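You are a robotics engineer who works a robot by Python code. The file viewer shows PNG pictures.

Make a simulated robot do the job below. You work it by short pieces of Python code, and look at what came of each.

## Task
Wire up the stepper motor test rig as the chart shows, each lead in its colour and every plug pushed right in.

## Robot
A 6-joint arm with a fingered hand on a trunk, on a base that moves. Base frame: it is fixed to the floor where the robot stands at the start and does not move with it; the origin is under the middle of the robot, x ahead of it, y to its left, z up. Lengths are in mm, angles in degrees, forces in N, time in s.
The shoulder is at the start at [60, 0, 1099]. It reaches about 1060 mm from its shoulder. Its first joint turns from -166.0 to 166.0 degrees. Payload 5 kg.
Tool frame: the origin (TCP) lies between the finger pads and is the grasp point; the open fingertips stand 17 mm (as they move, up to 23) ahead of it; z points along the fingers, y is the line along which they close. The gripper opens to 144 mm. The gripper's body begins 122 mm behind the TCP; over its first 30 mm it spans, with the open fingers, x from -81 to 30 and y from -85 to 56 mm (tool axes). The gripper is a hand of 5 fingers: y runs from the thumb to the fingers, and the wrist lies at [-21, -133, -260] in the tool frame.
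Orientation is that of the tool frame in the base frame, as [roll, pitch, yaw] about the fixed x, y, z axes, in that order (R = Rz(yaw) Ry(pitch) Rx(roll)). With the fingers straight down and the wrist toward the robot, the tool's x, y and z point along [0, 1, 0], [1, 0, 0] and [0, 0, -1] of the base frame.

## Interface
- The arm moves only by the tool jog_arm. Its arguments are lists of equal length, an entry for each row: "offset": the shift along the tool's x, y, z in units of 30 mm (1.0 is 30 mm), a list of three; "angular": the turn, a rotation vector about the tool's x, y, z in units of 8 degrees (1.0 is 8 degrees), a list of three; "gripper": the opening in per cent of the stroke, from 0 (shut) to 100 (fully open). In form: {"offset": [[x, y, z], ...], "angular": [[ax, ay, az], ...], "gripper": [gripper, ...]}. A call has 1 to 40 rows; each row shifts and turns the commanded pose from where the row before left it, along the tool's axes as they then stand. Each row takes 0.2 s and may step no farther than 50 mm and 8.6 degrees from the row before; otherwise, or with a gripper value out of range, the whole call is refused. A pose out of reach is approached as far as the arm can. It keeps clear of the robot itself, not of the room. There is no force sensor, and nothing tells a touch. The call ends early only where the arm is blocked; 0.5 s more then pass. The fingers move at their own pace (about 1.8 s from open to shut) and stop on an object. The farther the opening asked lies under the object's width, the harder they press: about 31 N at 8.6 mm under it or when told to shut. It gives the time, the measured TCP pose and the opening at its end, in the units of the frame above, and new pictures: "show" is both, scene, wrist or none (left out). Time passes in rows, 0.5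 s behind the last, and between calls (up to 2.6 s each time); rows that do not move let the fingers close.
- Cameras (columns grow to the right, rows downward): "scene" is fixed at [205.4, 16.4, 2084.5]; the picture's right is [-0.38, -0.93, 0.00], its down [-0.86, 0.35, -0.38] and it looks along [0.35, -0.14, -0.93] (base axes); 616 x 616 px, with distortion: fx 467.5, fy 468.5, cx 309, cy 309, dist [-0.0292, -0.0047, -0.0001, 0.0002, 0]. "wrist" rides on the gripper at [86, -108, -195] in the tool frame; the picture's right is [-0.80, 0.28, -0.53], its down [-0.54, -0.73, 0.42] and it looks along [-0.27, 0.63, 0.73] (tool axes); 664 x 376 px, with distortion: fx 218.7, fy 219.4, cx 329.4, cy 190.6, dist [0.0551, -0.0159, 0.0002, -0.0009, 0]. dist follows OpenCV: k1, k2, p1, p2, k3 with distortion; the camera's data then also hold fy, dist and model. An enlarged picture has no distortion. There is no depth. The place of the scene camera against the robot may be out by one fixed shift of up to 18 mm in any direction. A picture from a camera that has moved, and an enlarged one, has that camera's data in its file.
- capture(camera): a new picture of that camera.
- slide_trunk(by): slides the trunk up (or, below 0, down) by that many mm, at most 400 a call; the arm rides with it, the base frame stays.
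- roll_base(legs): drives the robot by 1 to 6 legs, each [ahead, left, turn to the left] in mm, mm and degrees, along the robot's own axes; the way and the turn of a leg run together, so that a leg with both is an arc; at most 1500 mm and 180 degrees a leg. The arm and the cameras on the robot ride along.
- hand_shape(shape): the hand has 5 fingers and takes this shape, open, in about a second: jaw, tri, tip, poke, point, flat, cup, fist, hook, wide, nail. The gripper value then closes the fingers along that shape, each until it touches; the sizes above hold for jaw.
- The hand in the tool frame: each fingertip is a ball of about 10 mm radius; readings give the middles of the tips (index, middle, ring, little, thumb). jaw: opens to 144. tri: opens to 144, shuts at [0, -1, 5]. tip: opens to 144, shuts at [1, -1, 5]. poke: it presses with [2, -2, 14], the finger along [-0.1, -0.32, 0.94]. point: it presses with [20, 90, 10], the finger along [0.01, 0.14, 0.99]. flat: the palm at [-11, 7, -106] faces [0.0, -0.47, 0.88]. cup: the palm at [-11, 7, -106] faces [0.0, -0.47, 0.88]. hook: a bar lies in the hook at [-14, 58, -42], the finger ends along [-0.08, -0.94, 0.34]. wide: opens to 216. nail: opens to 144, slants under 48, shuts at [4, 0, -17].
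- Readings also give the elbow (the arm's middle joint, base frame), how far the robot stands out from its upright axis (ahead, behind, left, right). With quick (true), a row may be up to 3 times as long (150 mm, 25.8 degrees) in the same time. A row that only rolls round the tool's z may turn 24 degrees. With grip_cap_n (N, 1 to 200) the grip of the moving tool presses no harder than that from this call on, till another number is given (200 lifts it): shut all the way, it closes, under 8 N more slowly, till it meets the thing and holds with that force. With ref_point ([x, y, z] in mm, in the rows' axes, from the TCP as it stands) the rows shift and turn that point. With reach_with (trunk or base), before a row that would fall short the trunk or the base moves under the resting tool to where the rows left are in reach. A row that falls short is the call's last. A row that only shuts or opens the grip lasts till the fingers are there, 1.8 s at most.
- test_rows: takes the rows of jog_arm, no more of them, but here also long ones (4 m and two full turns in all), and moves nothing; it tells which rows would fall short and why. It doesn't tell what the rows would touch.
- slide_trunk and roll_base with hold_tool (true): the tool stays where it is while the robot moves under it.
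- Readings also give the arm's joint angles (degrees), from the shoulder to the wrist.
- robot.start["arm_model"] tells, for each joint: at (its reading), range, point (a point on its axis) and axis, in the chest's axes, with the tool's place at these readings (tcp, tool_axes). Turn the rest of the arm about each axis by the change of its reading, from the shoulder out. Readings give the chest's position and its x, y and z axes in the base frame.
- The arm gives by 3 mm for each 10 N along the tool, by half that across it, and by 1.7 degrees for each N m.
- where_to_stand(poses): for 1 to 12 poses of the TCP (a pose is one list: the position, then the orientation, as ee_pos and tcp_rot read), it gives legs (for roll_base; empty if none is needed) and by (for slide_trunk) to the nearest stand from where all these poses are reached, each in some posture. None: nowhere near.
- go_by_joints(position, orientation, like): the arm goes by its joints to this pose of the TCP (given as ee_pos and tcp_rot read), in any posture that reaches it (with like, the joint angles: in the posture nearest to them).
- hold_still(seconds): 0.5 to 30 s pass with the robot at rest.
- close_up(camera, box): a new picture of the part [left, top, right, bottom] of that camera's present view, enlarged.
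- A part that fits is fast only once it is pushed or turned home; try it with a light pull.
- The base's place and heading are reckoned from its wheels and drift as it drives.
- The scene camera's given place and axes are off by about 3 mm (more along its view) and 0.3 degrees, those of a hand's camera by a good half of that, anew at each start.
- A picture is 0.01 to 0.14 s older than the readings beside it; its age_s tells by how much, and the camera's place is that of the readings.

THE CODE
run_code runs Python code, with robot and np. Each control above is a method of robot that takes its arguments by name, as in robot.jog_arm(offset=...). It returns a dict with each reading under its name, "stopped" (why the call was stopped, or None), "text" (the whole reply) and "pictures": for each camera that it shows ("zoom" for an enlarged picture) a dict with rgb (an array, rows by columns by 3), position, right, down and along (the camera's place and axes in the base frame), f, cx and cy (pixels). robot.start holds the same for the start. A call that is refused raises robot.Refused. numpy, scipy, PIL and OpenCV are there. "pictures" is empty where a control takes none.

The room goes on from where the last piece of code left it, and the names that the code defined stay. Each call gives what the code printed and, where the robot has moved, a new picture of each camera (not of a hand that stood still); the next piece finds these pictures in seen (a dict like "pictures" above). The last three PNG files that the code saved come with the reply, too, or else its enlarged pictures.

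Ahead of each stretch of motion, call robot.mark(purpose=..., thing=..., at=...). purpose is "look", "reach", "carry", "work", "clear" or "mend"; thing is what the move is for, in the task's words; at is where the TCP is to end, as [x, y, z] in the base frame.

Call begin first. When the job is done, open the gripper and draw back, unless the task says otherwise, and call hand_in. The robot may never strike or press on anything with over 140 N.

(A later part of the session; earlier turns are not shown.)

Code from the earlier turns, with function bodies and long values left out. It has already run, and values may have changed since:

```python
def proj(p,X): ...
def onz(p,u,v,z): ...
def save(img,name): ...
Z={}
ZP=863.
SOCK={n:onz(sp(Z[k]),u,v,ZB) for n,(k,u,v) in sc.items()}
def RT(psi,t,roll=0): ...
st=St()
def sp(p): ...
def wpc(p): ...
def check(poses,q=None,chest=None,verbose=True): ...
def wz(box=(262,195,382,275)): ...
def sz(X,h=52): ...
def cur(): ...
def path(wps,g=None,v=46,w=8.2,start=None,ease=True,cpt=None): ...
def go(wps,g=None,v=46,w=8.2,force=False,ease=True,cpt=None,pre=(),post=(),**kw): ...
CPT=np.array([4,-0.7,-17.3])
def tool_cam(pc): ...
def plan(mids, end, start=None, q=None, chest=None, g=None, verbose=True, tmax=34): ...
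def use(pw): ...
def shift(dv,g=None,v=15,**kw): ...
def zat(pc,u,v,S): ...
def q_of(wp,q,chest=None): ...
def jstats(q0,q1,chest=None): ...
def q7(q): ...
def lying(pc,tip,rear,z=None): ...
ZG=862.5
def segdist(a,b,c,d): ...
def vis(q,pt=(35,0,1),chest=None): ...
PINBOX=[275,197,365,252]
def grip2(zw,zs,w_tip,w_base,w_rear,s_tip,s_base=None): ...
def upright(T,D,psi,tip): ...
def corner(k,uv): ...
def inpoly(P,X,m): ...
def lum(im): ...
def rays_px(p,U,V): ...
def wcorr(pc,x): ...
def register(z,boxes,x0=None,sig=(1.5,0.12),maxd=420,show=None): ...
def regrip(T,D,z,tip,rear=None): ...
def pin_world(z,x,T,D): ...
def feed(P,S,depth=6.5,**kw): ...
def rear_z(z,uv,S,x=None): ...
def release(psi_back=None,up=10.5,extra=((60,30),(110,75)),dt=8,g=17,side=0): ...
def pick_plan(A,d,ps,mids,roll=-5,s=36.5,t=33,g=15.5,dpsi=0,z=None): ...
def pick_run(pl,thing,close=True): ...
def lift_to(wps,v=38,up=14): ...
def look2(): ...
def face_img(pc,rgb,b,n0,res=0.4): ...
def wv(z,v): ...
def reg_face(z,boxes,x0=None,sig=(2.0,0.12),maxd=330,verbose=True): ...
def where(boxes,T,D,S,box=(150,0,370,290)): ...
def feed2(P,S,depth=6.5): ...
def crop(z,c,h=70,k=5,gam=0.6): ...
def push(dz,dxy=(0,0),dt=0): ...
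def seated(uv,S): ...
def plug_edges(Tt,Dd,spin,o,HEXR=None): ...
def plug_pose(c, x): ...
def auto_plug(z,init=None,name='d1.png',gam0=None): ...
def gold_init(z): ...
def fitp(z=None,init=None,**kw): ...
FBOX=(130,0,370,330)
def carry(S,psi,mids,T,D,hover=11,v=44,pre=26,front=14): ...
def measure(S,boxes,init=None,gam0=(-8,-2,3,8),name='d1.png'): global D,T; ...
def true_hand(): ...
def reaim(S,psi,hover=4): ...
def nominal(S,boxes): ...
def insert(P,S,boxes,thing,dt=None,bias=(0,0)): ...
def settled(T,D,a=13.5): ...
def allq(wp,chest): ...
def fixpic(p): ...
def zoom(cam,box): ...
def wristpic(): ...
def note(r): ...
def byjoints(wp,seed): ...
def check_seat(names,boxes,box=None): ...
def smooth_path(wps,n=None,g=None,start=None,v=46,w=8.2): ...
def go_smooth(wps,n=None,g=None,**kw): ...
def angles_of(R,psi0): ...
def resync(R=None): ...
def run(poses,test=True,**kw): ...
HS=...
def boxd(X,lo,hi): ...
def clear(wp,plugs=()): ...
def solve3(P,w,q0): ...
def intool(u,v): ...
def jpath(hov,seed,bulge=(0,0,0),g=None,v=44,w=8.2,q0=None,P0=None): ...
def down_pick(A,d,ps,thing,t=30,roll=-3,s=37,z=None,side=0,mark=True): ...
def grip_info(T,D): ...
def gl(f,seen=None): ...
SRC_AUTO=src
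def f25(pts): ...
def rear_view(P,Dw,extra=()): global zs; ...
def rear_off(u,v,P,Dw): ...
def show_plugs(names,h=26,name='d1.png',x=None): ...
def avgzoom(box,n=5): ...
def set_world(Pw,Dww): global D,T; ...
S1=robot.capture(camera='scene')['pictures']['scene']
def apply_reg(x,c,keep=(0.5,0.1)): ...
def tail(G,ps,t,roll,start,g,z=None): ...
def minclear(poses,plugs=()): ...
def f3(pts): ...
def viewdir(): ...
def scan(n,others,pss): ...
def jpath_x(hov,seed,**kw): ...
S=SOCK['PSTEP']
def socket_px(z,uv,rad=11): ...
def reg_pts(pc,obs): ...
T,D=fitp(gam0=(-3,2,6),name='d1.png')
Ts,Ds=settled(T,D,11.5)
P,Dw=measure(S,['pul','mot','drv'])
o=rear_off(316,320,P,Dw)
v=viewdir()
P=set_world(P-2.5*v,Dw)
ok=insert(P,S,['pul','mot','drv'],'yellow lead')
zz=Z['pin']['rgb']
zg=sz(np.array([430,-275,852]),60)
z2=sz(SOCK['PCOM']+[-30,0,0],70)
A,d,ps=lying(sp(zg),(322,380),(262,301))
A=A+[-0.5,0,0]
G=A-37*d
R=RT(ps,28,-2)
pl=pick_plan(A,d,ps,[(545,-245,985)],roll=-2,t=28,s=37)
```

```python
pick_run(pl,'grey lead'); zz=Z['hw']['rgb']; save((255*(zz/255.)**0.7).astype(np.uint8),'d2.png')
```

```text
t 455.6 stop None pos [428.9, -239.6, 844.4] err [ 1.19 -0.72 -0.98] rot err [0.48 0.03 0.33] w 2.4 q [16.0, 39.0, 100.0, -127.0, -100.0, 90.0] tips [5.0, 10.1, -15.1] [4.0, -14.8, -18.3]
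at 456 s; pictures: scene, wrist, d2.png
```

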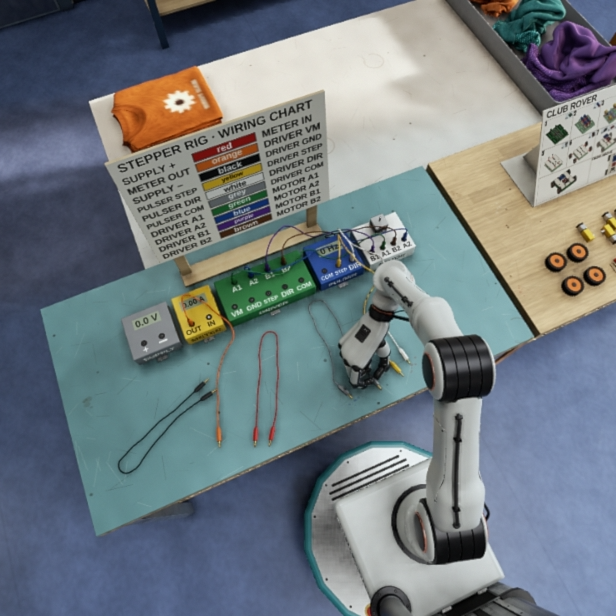

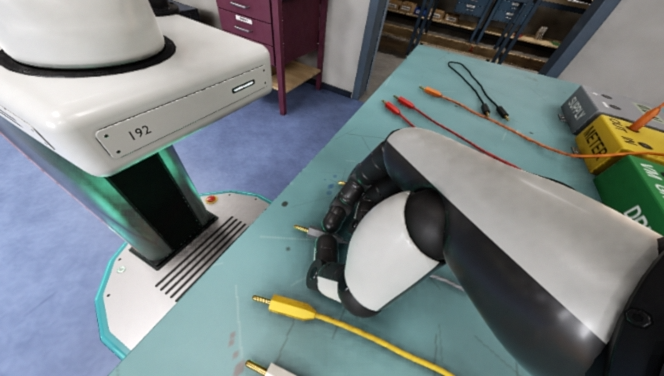

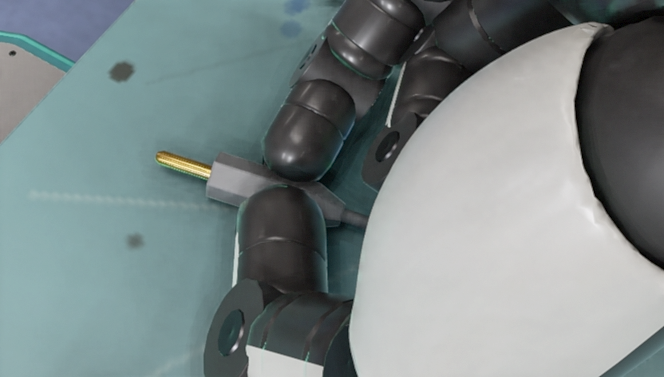

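```python
def lift_check(S,thing,dxy=(8,0),dps=-2,t=22,init=None):
    global T,D,Ts,Ds
    robot.mark(purpose='carry',thing=thing,at=[float(v) for v in S+[0,0,45]])
    c=cur(); lift_to([[c[0]+dxy[0],c[1]+dxy[1],c[2]+50,c[3]+dps,t,c[5]*0.6]],v=24)
    Z['pin']=zoom('wrist',PINBOX); T,D=fitp(init=init,gam0=(-3,2,6),name='d1.png'); grip_info(T,D); Ts,Ds=settled(T,D,11.5)
    return (T+D*(2-T[0])/D[0])[2]<-7.2 and abs(D[1])<0.12 and 32<(T-CPT)@D<40
S=SOCK['PCOM']
if lift_check(S,'grey lead'):
    carry(S,152,[(530,-255,1010),(660,-255,1050)],Ts,Ds,hover=10,pre=36,front=8)
    P,Dw=measure(S,['pul','drv']); grip_info(T,D); save(Z['pin']['rgb'],'d3.png'); rear_view(P,Dw)
```

```text
rows 4 ok True maxerr 0.0 min [  16.   30.  101. -127. -102.   89.] max [  17.   38.  104. -125. -100.   92.] end [  17.   30.  104. -125. -100.   89.] sing 117 maxstep 4
t 456.9 stop None pos [437.7, -236.8, 893.4] err [ 0.19  1.67 -1.58] rot err [ 0.3  -0.04 -0.05] w 0.0 q [17.0, 30.0, 104.0, -124.0, -100.0, 89.0] tips [6.5, 9.3, -14.6] [3.8, -13.6, -16.9]
init [  0.8 155.  176.   24. ]
plug fit px [150.05 176.51  23.6    1.64  -0.01] others [(np.float64(1.73), np.float64(1.6)), (np.float64(1.73), np.float64(0.3)), (np.float64(1.73), np.float64(0.3)), (np.float64(1.73), np.float64(0.3)), (np.float64(1.73), np.float64(0.3))] 
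 T [37.11 -0.37  2.58] a 16.3 b 0.4 grip at 37.4
axis at x=2: [ 2.   -0.63 -7.7 ] a 16.3 b 0.4 L 37.4
margin 9.9 rows 15 (1.8, 0.6) q end [  6.  25. 127.  -1. -64. -57.]
rows 20 ok True maxerr 0.0 min [   6.    3.  107. -124.  -98.  -57.] max [ 27.  31. 130.   1. -51.  85.] end [  6.  31. 125.   1. -68. -57.] sing 82 maxstep 22
t 461.5 stop None pos [769.1, -234.5, 947.1] err [0.75 0.46 0.03] rot err [0.41 0.   0.29] w 0.0 q [6.0, 32.0, 125.0, 0.0, -68.0, -56.0] tips [5.7, 9.2, -15.1] [2.7, -13.6, -17.4]
face [-0.42 -0.74  0.41  0.13  0.21  0.06] sd [0.06 0.11 0.1 ] ['pul ncc 0.99', 'drv ncc 0.89']
init [  0.9 156.  175.   22. ]
plug fit px [153.05 170.38  24.58   3.1   -0.35] others [(np.float64(2.73), np.float64(3.1)), (np.float64(2.73), np.float64(3.1)), (np.float64(2.73), np.float64(3.1)), (np.float64(2.73), np.float64(3.1)), (np.float64(2.73), np.float64(3.1))] 
 T [37.4   0.08  1.36] a 14.6 b 0.6 grip at 37.0
tip - socket [ 3.21 -1.73 10.3 ] dir [ 0.05 -0.01 -1.  ] hand-cmd [ 1.33 -0.04  0.1 ]
axis at x=2: [ 2.   -0.29 -7.86] a 14.6 b 0.6 L 37.0
rear predicted px [[312.8 309.6]]
at 462 s; pictures: scene, wrist, d1.png, d3.png, d2.png
```

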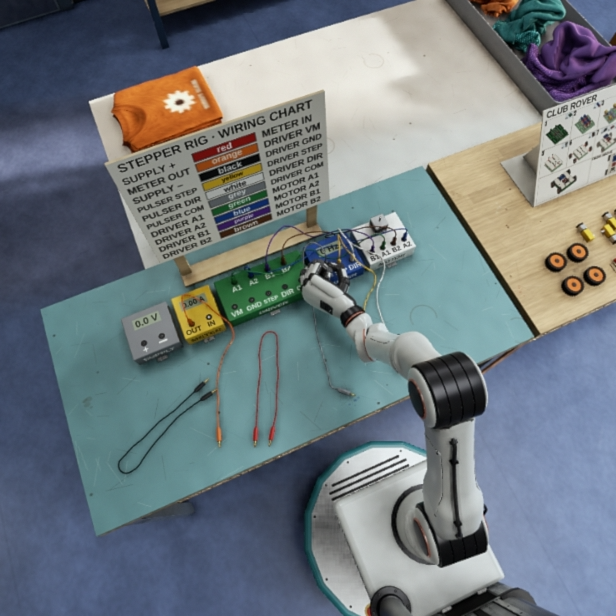

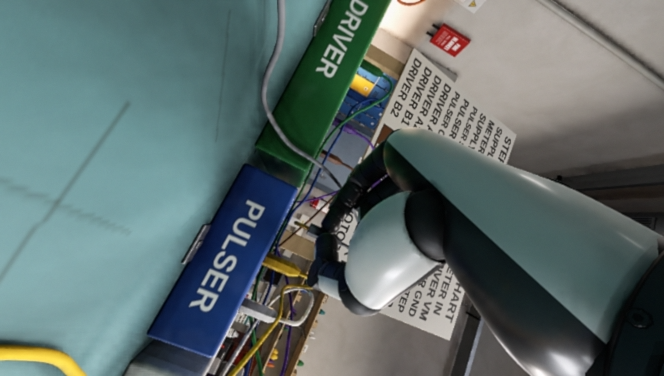

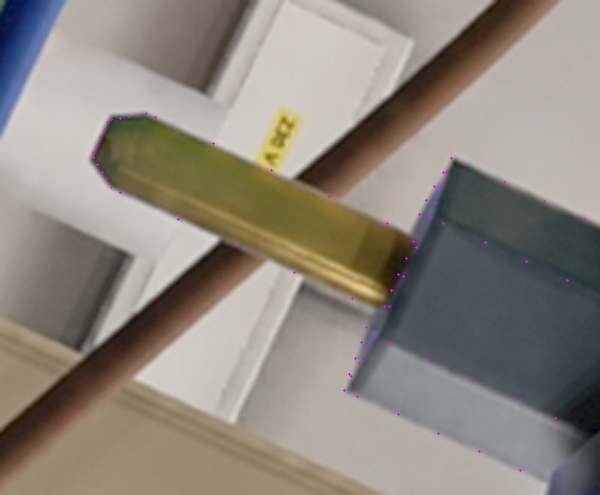

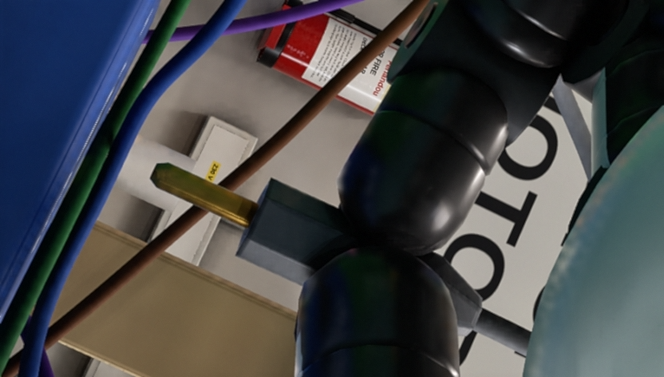

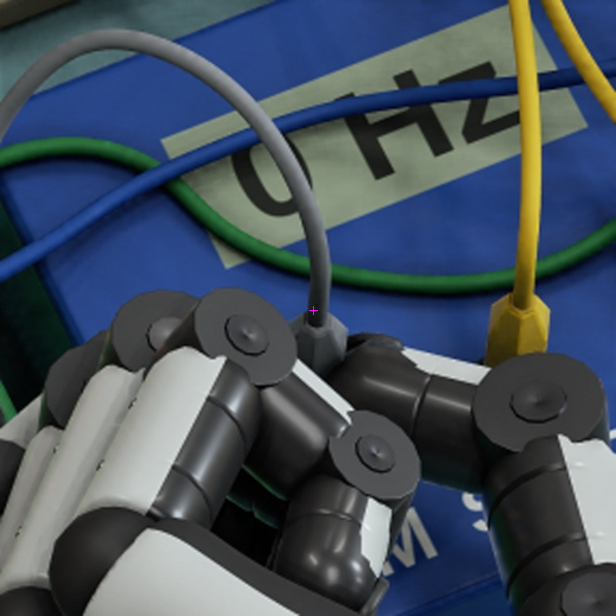

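```python
def finish(boxes,thing,px=None,corr_=None):
    global P
    v=viewdir()
    if px is not None:
        o=rear_off(*px,P,Dw); print('along %.1f across %.1f'%(o@v,o@np.cross([0,0,1],v))); corr_=corr_ or float(np.clip(0.5*(o@v)+0.5*-2.6,-3.5,-1.5))
    P=set_world(P+(corr_ or -2.6)*v,Dw); print(P-S)
    ok=insert(P,S,boxes,thing); print(ok)
    zz=Z['pin']['rgb']; save((255*(zz/255.)**0.6).astype(np.uint8),'d1.png'); return ok
finish(['pul','drv'],'grey lead',(319,321))
```

```text
rear seen - fit [-2.51 -0.13  0.  ]
along -2.5 across -0.1
[ 0.65 -1.75 10.3 ]
t 463.2 stop None pos [769.4, -232.2, 930.3] err [1.73 1.   0.03] rot err [ 0.49 -0.16  0.27] w 0.0 q [6.0, 34.0, 124.0, 2.0, -71.0, -56.0] tips [7.0, 9.3, -13.6] [2.7, -13.6, -17.4]
nominal tip [ 0.14  0.24 -6.42] hand-cmd [ 0.92 -0.29 -1.05]
t 464.9 stop None pos [768.2, -231.9, 915.4] err [0.63 1.43 8.26] rot err [ 0.08 -0.61  0.27] w 0.0 q [6.0, 34.0, 123.0, -2.0, -65.0, -55.0] tips [5.5, 9.1, -14.6] [0.2, -12.7, -16.5]
nominal tip [ -1.57   1.2  -18.1 ] hand-cmd [ 2.15 -0.88  9.84]
rear px if home [488. 323.] 1 mm short [494. 325.] cam z 888
True
at 465 s; pictures: scene, wrist, d1.png
```

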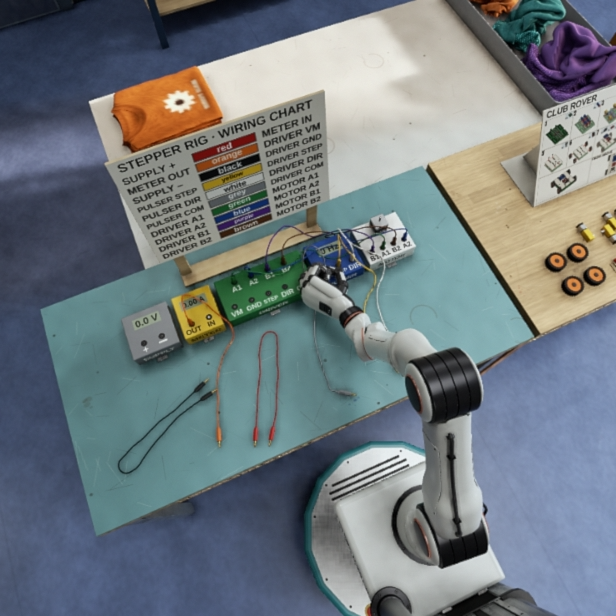

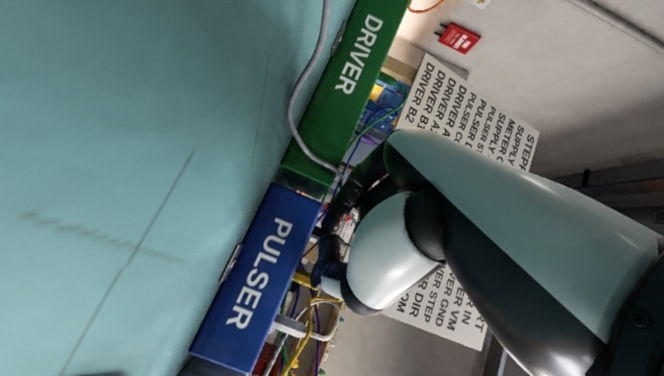

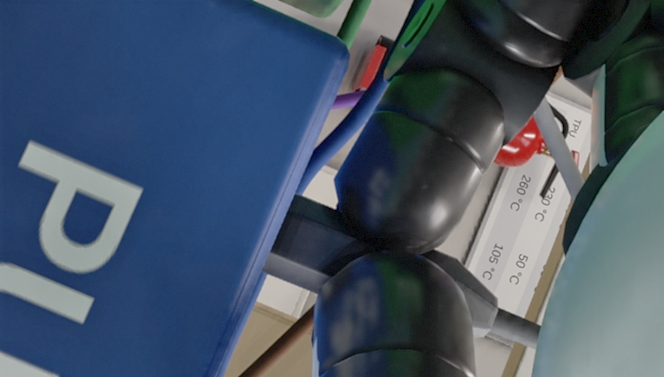

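```python
robot.mark(purpose='clear',thing='grey lead',at=[float(v) for v in st.p+[-97,52,85]])
release(up=9); check_seat(['PCOM'],['pul','drv'])
zg=sz(np.array([430,-175,852]),40); save(zg['rgb'],'d2.png')
z2=sz(SOCK['PCOM']+[-30,0,0],70); save(z2['rgb'],'d3.png')
```

```text
t 467.7 stop None pos [669.3, -183.4, 988.6] err [-0.1  -0.36  0.42] rot err [ 0.41 -0.11 -0.07] w 25.9 q [0.0, 8.0, 140.0, -5.0, -46.0, -52.0] tips [2.8, 23.1, -15.9] [3.3, -23.8, -18.7]
at 468 s; pictures: scene, wrist, d1.png, d2.png, d3.png
```

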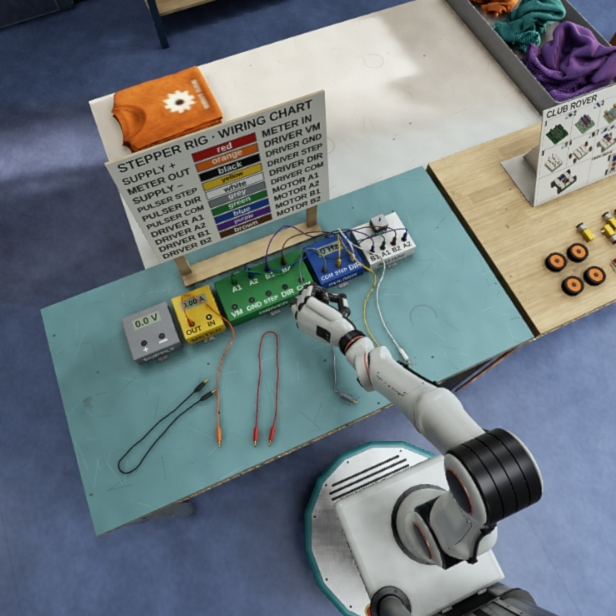

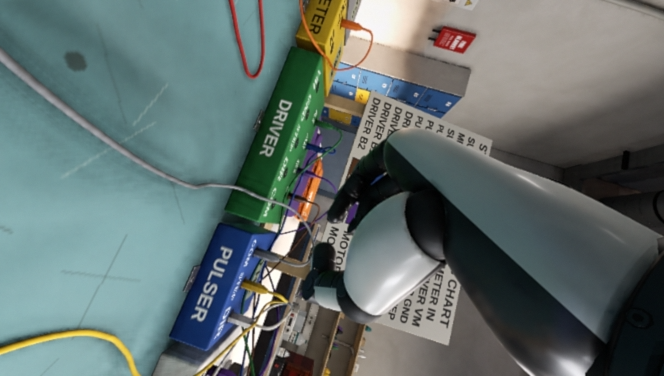

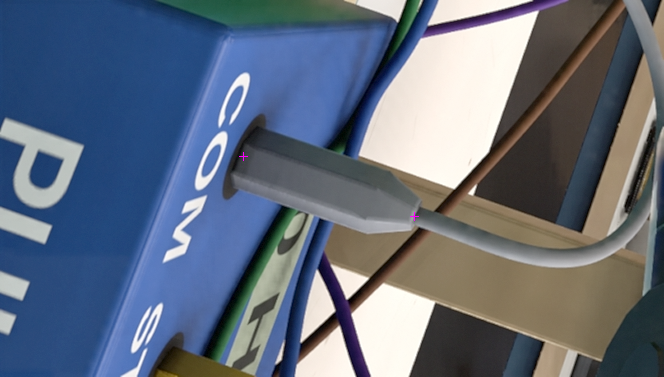

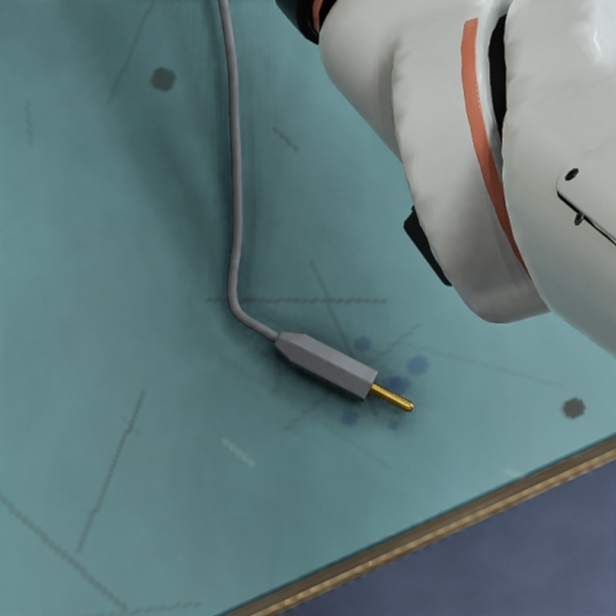

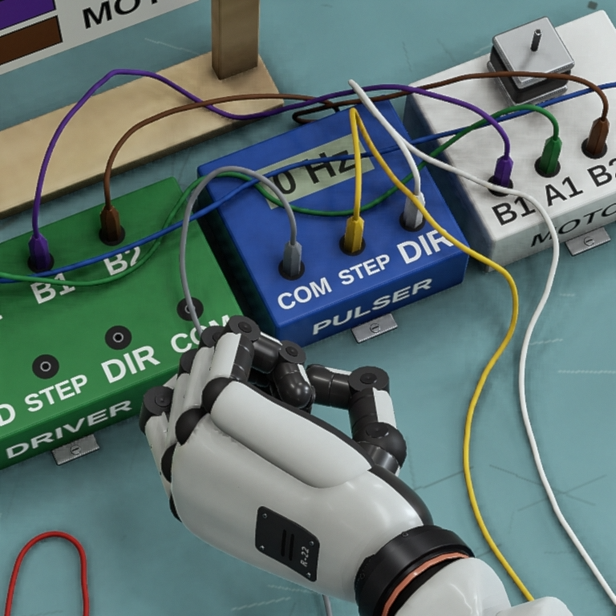

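```python
A,d,ps=lying(sp(zg),(413,408),(278,339)); A=A+[-0.5,0,0]
pl=pick_plan(A,d,ps,[(545,-175,985)],roll=-3,t=29,s=37); assert pl
pick_run(pl,'grey lead'); zz=Z['hw']['rgb']; save((255*(zz/255.)**0.7).astype(np.uint8),'d2.png')
```

```text
tip [ 383.31 -194.15  854.5 ] psi 220.2 len 51.5
margin 7.8 rows 16 (0.6, 0.6) q end [  -3.   36.  101. -129. -109.   90.]
rows 21 ok True maxerr 0.0 min [  -3.    5.  100. -132. -109.  -45.] max [ 13.  40. 139. -17. -38.  90.] end [  -3.   40.  100. -132. -104.   87.] sing 61 maxstep 23
t 474.0 stop None pos [413.1, -153.7, 846.7] err [1.86 0.16 1.21] rot err [ 0.08 -0.    0.14] w 2.7 q [-3.0, 40.0, 100.0, -131.0, -104.0, 87.0] tips [5.2, 9.8, -15.7] [3.3, -16.0, -18.4]
at 474 s; pictures: scene, wrist, d2.png
```

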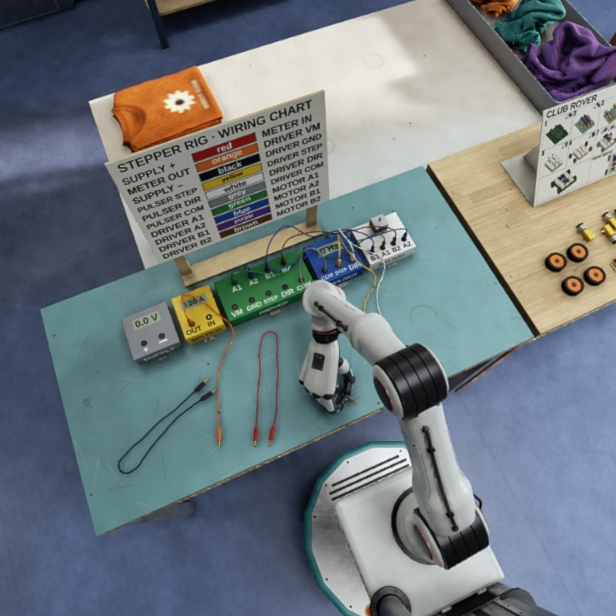

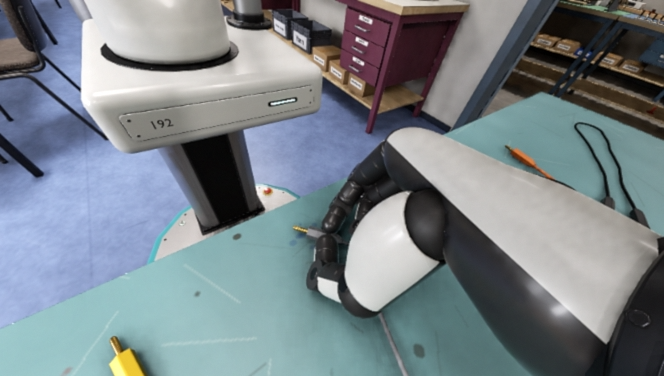

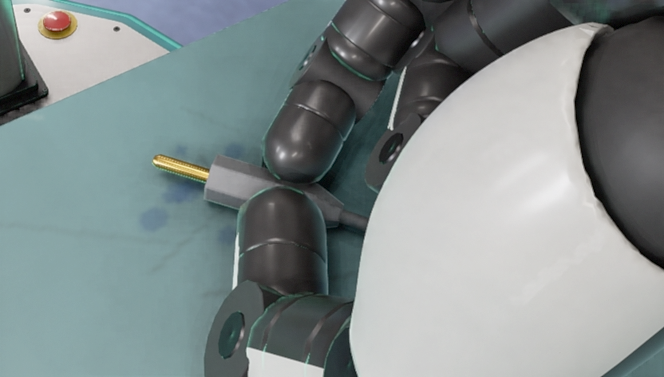

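```python
S=SOCK['COM']
if lift_check(S,'grey lead',dxy=(8,2),dps=-4):
    e=upright(Ts,Ds,168,S+[0,0,-18]); print(clear(e,('PCOM','B1','B2')))
    carry(S,168,[(530,-175,1080),(690,-195,1270),(810,-200,1210),(805,-190,1070)],Ts,Ds,hover=10,pre=40,front=-12)
    P,Dw=measure(S,['pul','drv']); grip_info(T,D); save(Z['pin']['rgb'],'d3.png'); rear_view(P,Dw)
```

```text
rows 4 ok True maxerr 0.0 min [  -3.   30.  101. -131. -106.   85.] max [  -0.   39.  104. -128. -104.   88.] end [  -0.   30.  104. -128. -104.   85.] sing 116 maxstep 4
t 475.3 stop None pos [419.6, -150.2, 895.5] err [-1.37  0.25  0.51] rot err [0.18 0.15 0.11] w 1.4 q [-0.0, 30.0, 104.0, -128.0, -104.0, 85.0] tips [4.3, 9.4, -16.2] [3.2, -14.9, -17.9]
init [  0.96 154.   180.    22.  ]
plug fit px [151.78 177.33  23.38   0.03   1.81] others [(np.float64(1.91), np.float64(0.0)), (np.float64(1.91), np.float64(0.0)), (np.float64(1.91), np.float64(0.0)), (np.float64(1.91), np.float64(0.0)), (np.float64(1.91), np.float64(0.0))] 
 T [36.61  0.11  3.42] a 17.9 b 1.0 grip at 37.4
axis at x=2: [ 2.   -0.52 -7.76] a 17.9 b 1.0 L 37.4
{'drv': (7, 1), 'pul': (9, 5), 'table': (6, 21), 'PCOM': (19, 5)}
margin 12.4 rows 20 (1, 0.7) q end [  7.  28. 122. -21. -66. -46.]
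rows 26 ok True maxerr 0.0 min [   1.    8.   77. -127. -103.  -49.] max [ 16.  32. 123. -17. -50.  83.] end [  6.  32. 123. -17. -71. -49.] sing 83 maxstep 19
t 481.2 stop None pos [766.0, -161.6, 945.9] err [ 0.03 -0.48 -1.21] rot err [ 0.41  0.42 -0.01] w 0.0 q [6.0, 32.0, 123.0, -17.0, -71.0, -48.0] tips [5.3, 7.8, -14.4] [3.5, -14.6, -16.5]
face [-0.16  0.22  1.17  0.12  0.16  0.08] sd [0.11 0.15 0.14] ['pul ncc 0.99', 'drv ncc 0.99']
init [  0.95 150.   173.    22.  ]
plug fit px [145.76 168.16  25.18   0.     0.92] others [(np.float64(1.84), np.float64(0.0)), (np.float64(1.77), np.float64(7.6)), (np.float64(1.77), np.float64(7.6)), (np.float64(1.77), np.float64(7.9)), (np.float64(1.75), np.float64(3.8))] 
 T [38.07  0.82  3.28] a 16.8 b 2.4 grip at 38.6
tip - socket [ 3.74 -1.15  9.51] dir [ 0.09  0.03 -1.  ] hand-cmd [-0.26 -1.58 -0.83]
axis at x=2: [ 2.   -0.77 -7.61] a 16.8 b 2.4 L 38.6
rear predicted px [[306.5 310.1]]
at 481 s; pictures: scene, wrist, d1.png, d3.png, d2.png
```

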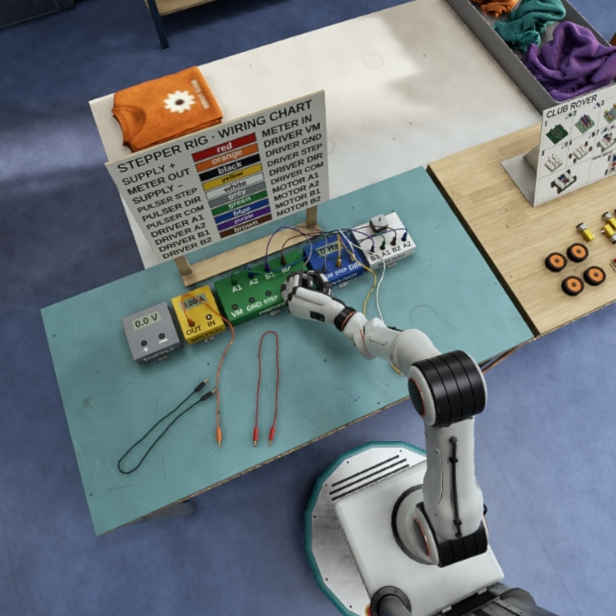

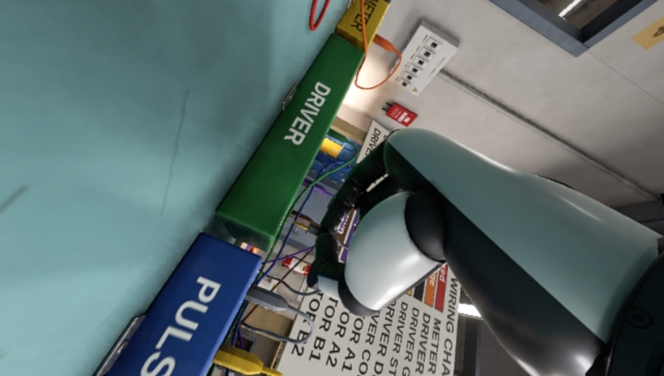

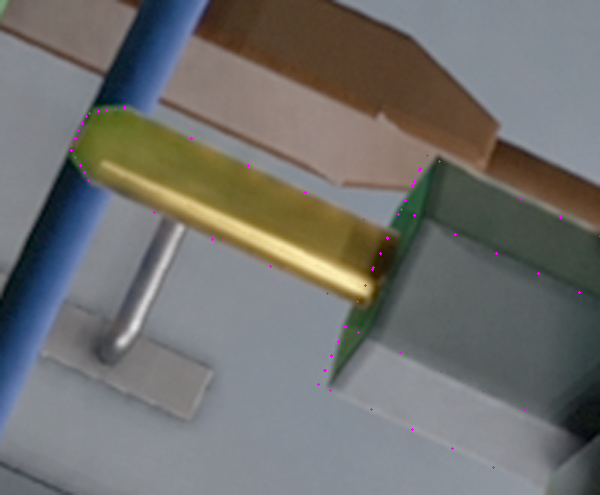

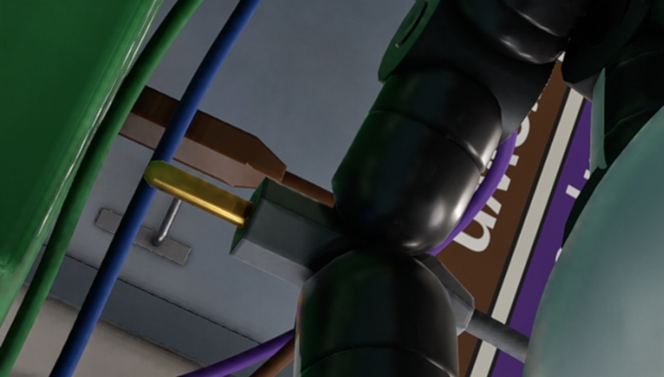

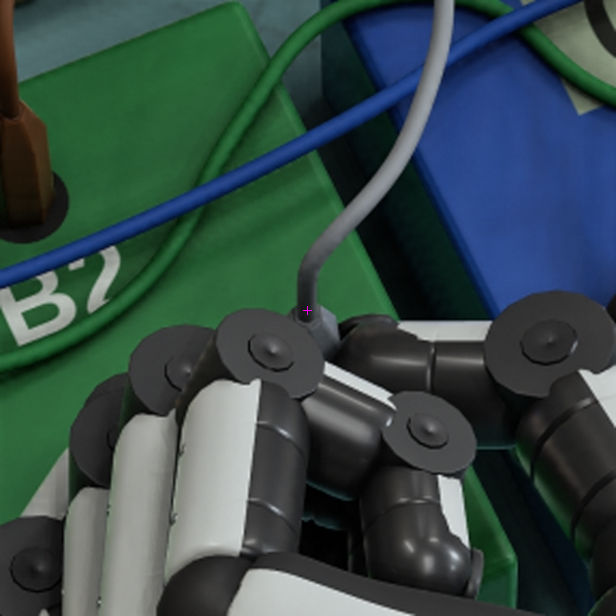

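```python
SRC_AUTO=SRC_AUTO.replace("    res.sort(key=lambda a:a[0]);","    res=[(f+0.15*(abs(y[3])<0.6),y) for f,y in res]\n    res.sort(key=lambda a:a[0]);"); exec(SRC_AUTO)
T,D=auto_plug(Z['pin'],init=(146,168,25),gam0=(3,6,9)); grip_info(T,D)
P,Dw=pin_world(Z['pin'],st.xf,T,D); print(P-S,Dw); o=rear_off(309,316,P,Dw); print(o@viewdir())
```

```text
plug fit px [147.72 169.08  25.18   7.6    1.09] others [(np.float64(1.77), np.float64(7.6)), (np.float64(1.77), np.float64(7.6)), (np.float64(1.77), np.float64(7.6)), (np.float64(1.69), np.float64(-0.0)), (np.float64(1.69), np.float64(0.0))] 
 T [38.75 -1.41 -0.9 ] a 10.2 b -1.1 grip at 37.1
axis at x=2: [ 2.   -0.7  -7.48] a 10.2 b -1.1 L 37.1
[-0.86 -2.47  9.7 ] [-0.04 -0.01 -1.  ]
rear seen - fit [-3.38 -0.46  0.  ]
-3.368836078137616
at 481 s; pictures: d1.png
```

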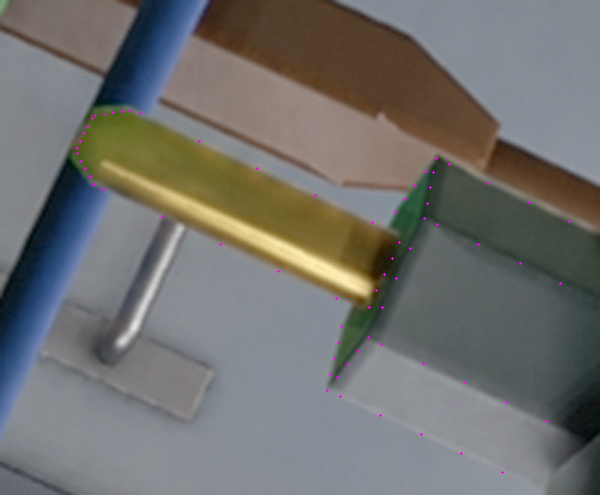

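```python
finish(['pul','drv'],'grey lead',corr_=-2.5)
```

```text
[-3.25 -3.18  9.7 ]
t 482.9 stop None pos [770.0, -158.3, 930.6] err [ 0.83 -0.42 -0.31] rot err [0.26 0.25 0.2 ] w 0.0 q [6.0, 35.0, 122.0, -16.0, -72.0, -49.0] tips [5.3, 7.8, -14.4] [2.6, -13.6, -17.1]
nominal tip [ 0.79  0.42 -5.75] hand-cmd [ 0.6  -0.22  0.25]
t 484.7 stop None pos [769.0, -157.4, 917.0] err [0.26 0.7  9.88] rot err [ 0.3  -0.48  0.07] w 0.0 q [6.0, 35.0, 121.0, -20.0, -67.0, -46.0] tips [5.0, 8.0, -15.6] [-2.7, -14.2, -18.2]
nominal tip [ -2.65   1.75 -18.77] hand-cmd [-0.47 -0.11  9.61]
rear px if home [488. 331.] 1 mm short [495. 334.] cam z 889
True
at 485 s; pictures: scene, wrist, d1.png
```

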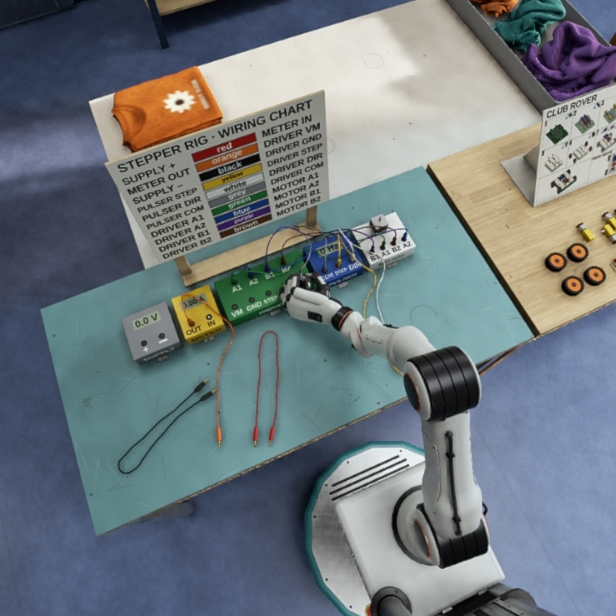

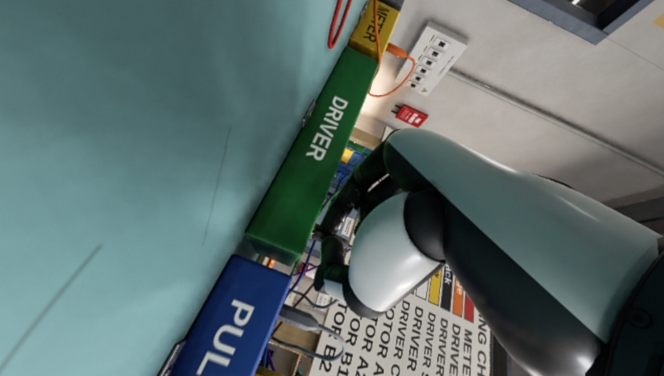

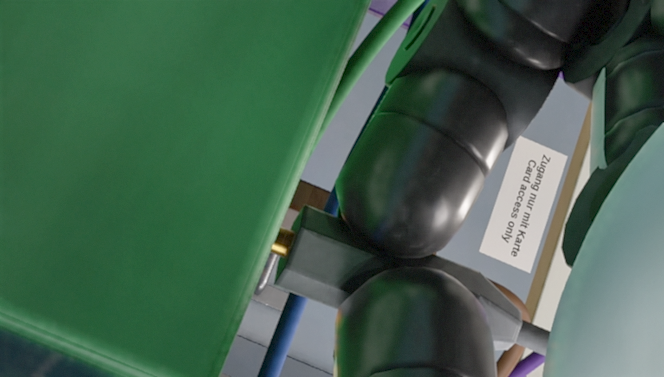

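```python
pc=wcorr(wpc(Z['pin']),st.xf); print(proj(pc,[S,S+[0,0,4.5],S+[0,0,40.5]]).round())
c=cur(); e=c.copy(); e[2]-=7; e[1]-=1.2; e[0]+=0.3
go([e],v=2.5,ease=False); nominal(S,['pul','drv']); pc=wcorr(wpc(Z['pin']),st.xf); print('rear px if home',proj(pc,S+[0,0,36])[0].round())
zz=Z['pin']['rgb']; save((255*(zz/255.)**0.6).astype(np.uint8),'d1.png')
```

```text
[[262. 236.]
 [290. 248.]
 [517. 343.]]
t 485.5 stop None pos [768.8, -157.3, 913.1] err [-0.24  2.   12.98] rot err [ 0.43 -0.4   0.35] w 0.0 q [6.0, 36.0, 121.0, -19.0, -68.0, -46.0] tips [5.0, 8.0, -15.6] [-2.7, -14.2, -18.2]
nominal tip [ -2.71   1.53 -23.4 ] hand-cmd [ 0.19  1.37 12.78]
rear px if home [518. 341.]
at 486 s; pictures: scene, wrist, d1.png
```

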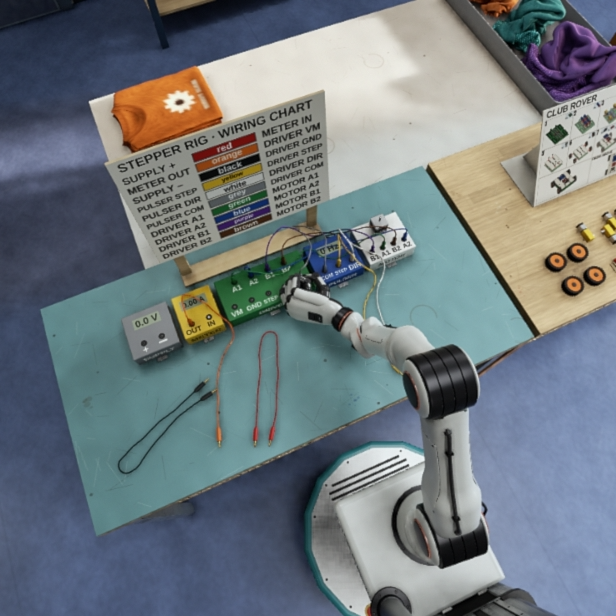

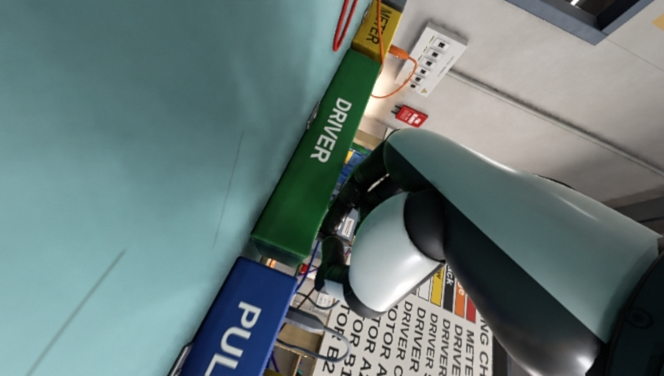

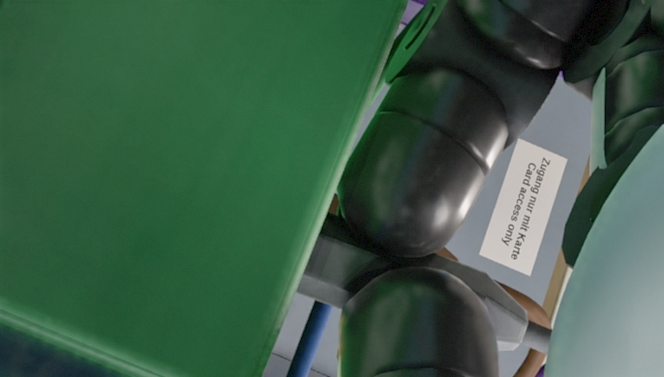

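```python
c=cur(); e=c.copy(); e[2]-=2.2; e[1]-=0.8
go([e],v=2.5,ease=False); nominal(S,['pul','drv']); pc=wcorr(wpc(Z['pin']),st.xf); print('rear px if home',proj(pc,S+[0,0,36])[0].round())
zz=Z['pin']['rgb']; save((255*(zz/255.)**0.6).astype(np.uint8),'d1.png')
```

```text
t 486.0 stop None pos [769.2, -158.2, 911.8] err [ 0.15  1.9  13.88] rot err [ 0.4  -0.4   0.36] w 0.0 q [6.0, 36.0, 121.0, -19.0, -68.0, -46.0] tips [5.4, 9.3, -14.8] [-4.4, -13.8, -17.5]
nominal tip [ -3.01   1.41 -24.25] hand-cmd [-0.67  0.58 13.73]
rear px if home [522. 343.]
at 486 s; pictures: scene, wrist, d1.png
```

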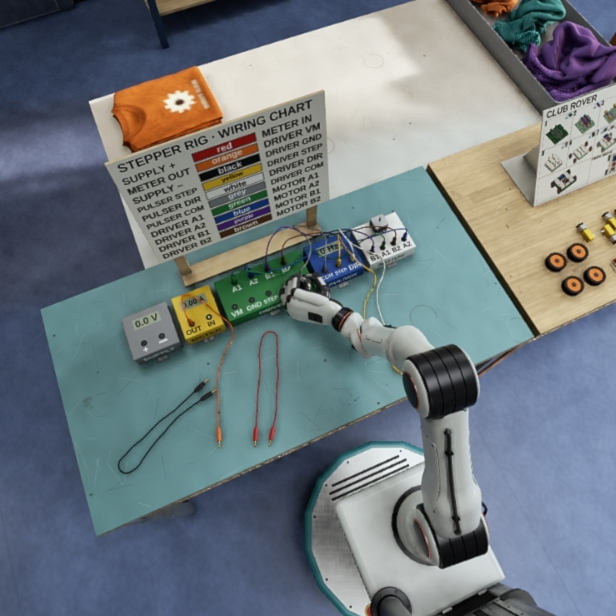

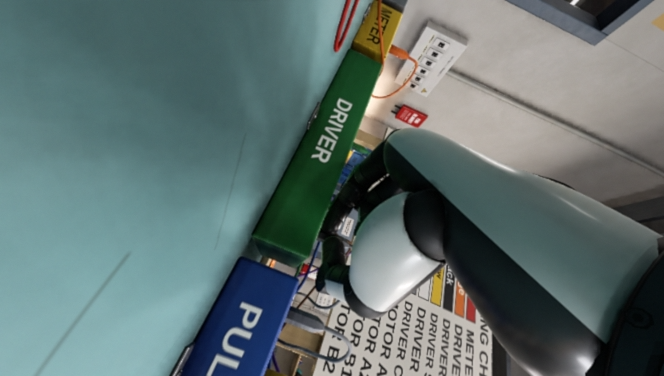

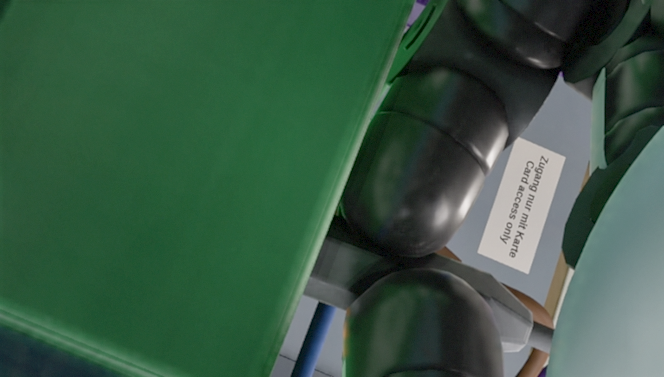

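```python
robot.mark(purpose='clear',thing='grey lead',at=[float(v) for v in st.p+[-107,23,90]])
release(up=15); check_seat(['COM'],['pul','drv'])
zg=sz(np.array([440,-345,852]),45); save(zg['rgb'],'d2.png')
z2=sz(SOCK['PCOM']+[-10,0,0],75); save(z2['rgb'],'d3.png')
```

```text
t 488.9 stop None pos [660.7, -138.1, 985.6] err [-0.12  0.71  0.64] rot err [0.49 0.1  0.33] w 24.8 q [5.0, 9.0, 139.0, -31.0, -53.0, -37.0] tips [4.0, 23.5, -16.2] [2.6, -22.8, -17.3]
at 489 s; pictures: scene, wrist, d1.png, d2.png, d3.png
```

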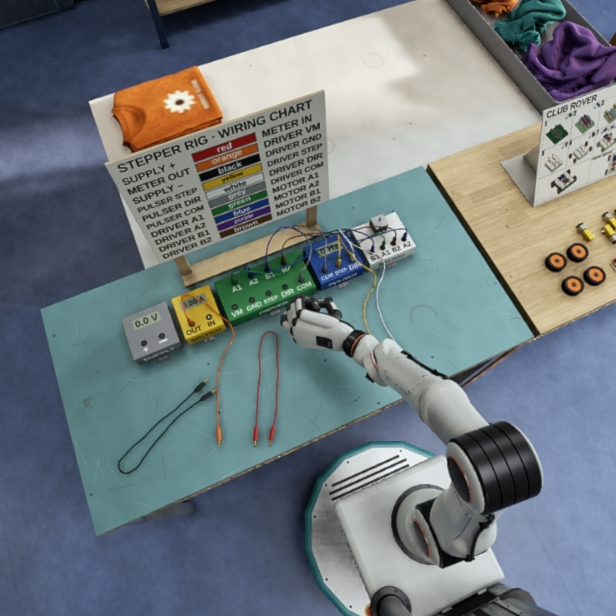

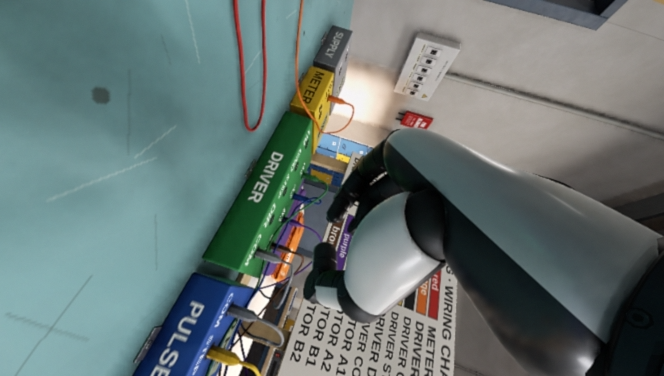

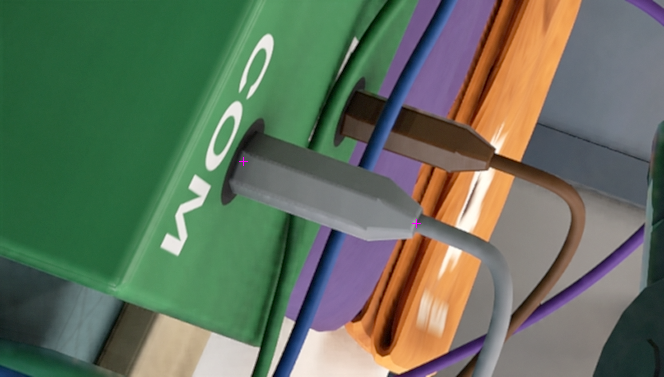

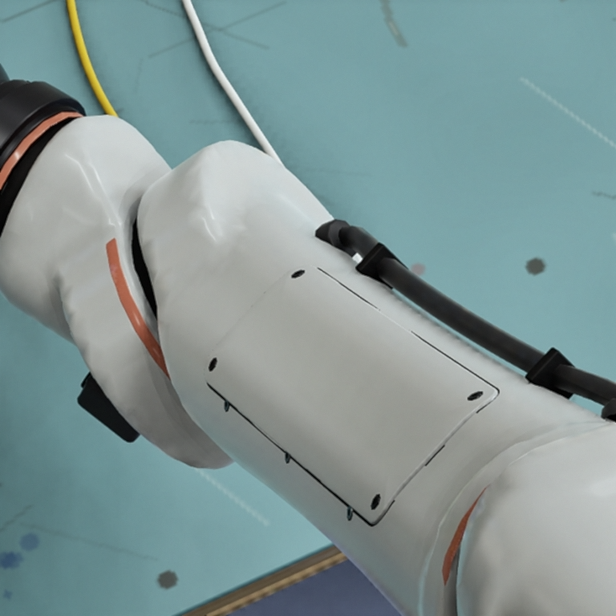

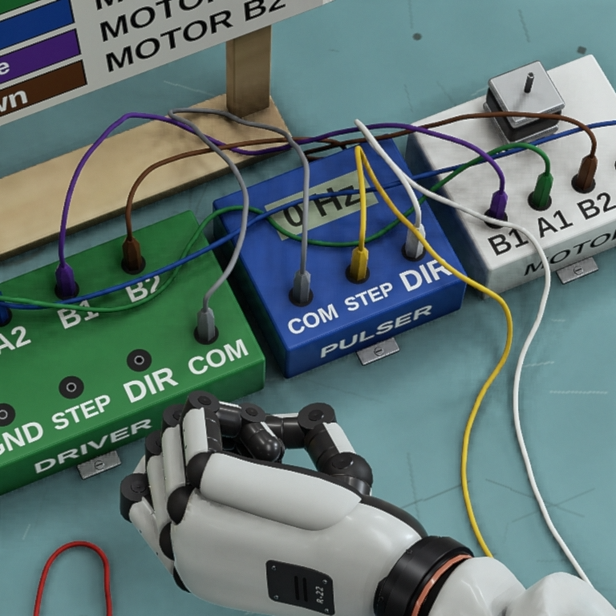

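```python
def to_hover(A,d,ps,mids,thing,t=29,roll=-3,s=37,g=15.5,h=42):
    G=A-s*d
    while ps-st.psi>200: ps-=360
    while ps-st.psi<-200: ps+=360
    hov=[G[0],G[1],ZG+h,ps,t,roll]; wps=plan(mids,hov,g=g); assert wps is not None
    poses,end=path(wps,g=g); ok,Q=check(poses); assert ok
    robot.mark(purpose='reach',thing=thing,at=[float(v) for v in poses[-1][0]-[0,0,h]])
    run(poses); st.psi,st.t,st.roll=end[3:]
    Z['hw']=wz((240,175,400,305)); zz=Z['hw']['rgb']; save((255*(zz/255.)**0.8).astype(np.uint8),'d1.png')
ps=191.; d=np.array([np.cos(np.radians(ps)),np.sin(np.radians(ps)),0]); A=np.array([425.9,-370.8,ZP])
to_hover(A,d,ps,[(560,-260,995)],'white lead',roll=-5)
```

```text
margin 9.6 rows 13 (0.6, 0.6) q end [  25.   46.   83. -120. -122.   99.]
rows 13 ok True maxerr 0.0 min [   7.    7.   83. -120. -122.  -29.] max [ 25.  46. 137. -41. -46.  99.] end [  25.   46.   83. -120. -122.   99.] sing 75 maxstep 20
t 492.6 stop None pos [463.5, -344.3, 886.5] err [-1.35 -0.87 -1.06] rot err [ 0.46 -0.07  0.22] w 23.0 q [26.0, 46.0, 83.0, -120.0, -122.0, 99.0] tips [4.0, 21.9, -16.3] [2.8, -22.0, -16.5]
at 493 s; pictures: scene, wrist, d1.png
```

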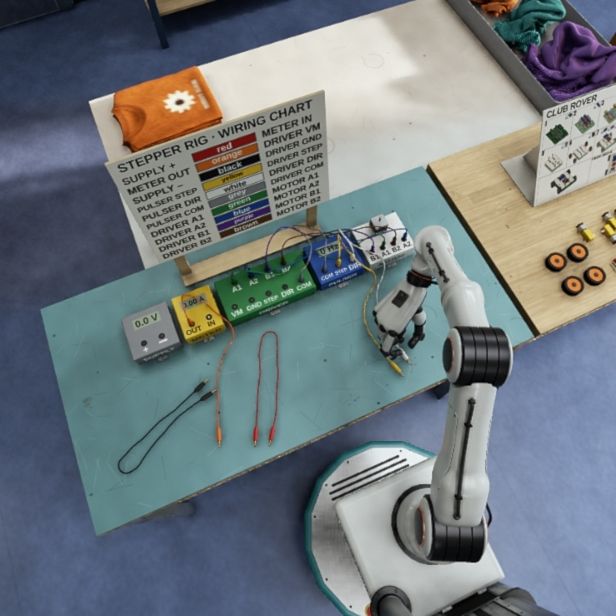

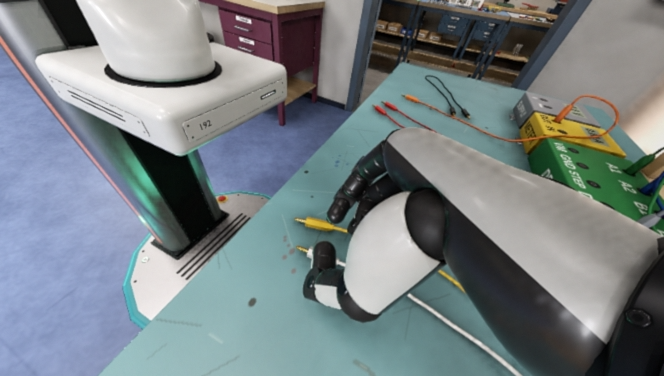

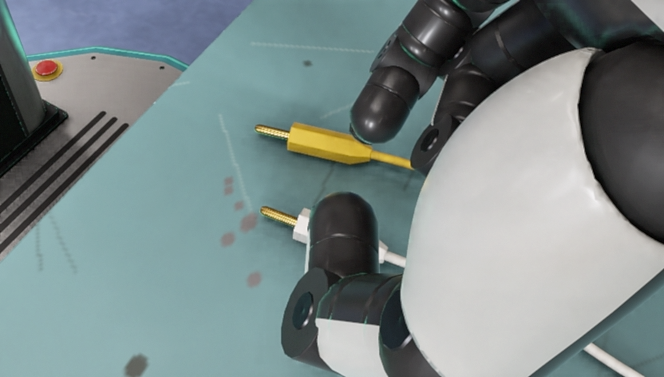

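```python
A,d,ps=lying(wpc(Z['hw']),(261,209),(387,254)); LY=lying(wpc(Z['hw']),(256,128),(371,153))
down_pick(A,d,ps,'white lead',t=29,roll=-4.5,mark=False)
S=SOCK['DIR']
if lift_check(S,'white lead',dxy=(8,-2)):
    e=upright(Ts,Ds,153,S+[0,0,-18]); print(clear(e,('COM','B1','B2','A2')))
    carry(S,153,[(580,-375,1080),(720,-335,1270),(805,-230,1210),(795,-145,1070)],Ts,Ds,hover=10,pre=40,front=-8)
    P,Dw=measure(S,['pul','drv']); grip_info(T,D); save(Z['pin']['rgb'],'d3.png'); rear_view(P,Dw)
```

```text
tip [ 424.88 -369.22  854.5 ] psi 189.4 len 52.7
tip [ 400.98 -336.88  854.5 ] psi 197.0 len 51.8
t 495.5 stop None pos [467.0, -343.4, 845.0] err [ 2.27 -1.02 -0.54] rot err [ 0.11 -0.29  0.03] w 2.1 q [26.0, 49.0, 83.0, -123.0, -116.0, 96.0] tips [5.3, 8.8, -15.4] [4.8, -15.3, -18.9]
rows 4 ok True maxerr 0.0 min [  26.   40.   83. -123. -117.   93.] max [  27.   49.   88. -122. -113.   97.] end [  27.   40.   88. -122. -113.   93.] sing 93 maxstep 4
t 496.8 stop None pos [476.0, -343.2, 894.0] err [ 1.06  1.1  -1.01] rot err [ 0.54  0.11 -0.16] w 0.3 q [27.0, 40.0, 88.0, -122.0, -113.0, 93.0] tips [5.3, 8.8, -15.4] [3.8, -14.2, -17.3]
init [  0.55 144.   120.     8.  ]
plug fit px [146.09 116.37  11.5   11.59  31.23] others [(np.float64(0.56), np.float64(11.6)), (np.float64(0.56), np.float64(11.6)), (np.float64(0.56), np.float64(11.9)), (np.float64(0.56), np.float64(13.1)), (np.float64(0.56), np.float64(11.5))] 
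 T [43.48  3.03 -5.75] a 12.6 b -15.6 grip at 38.5
axis at x=2: [  2.    14.87 -15.03] a 12.6 b -15.6 L 38.5
at 497 s; pictures: scene, wrist, d1.png
```

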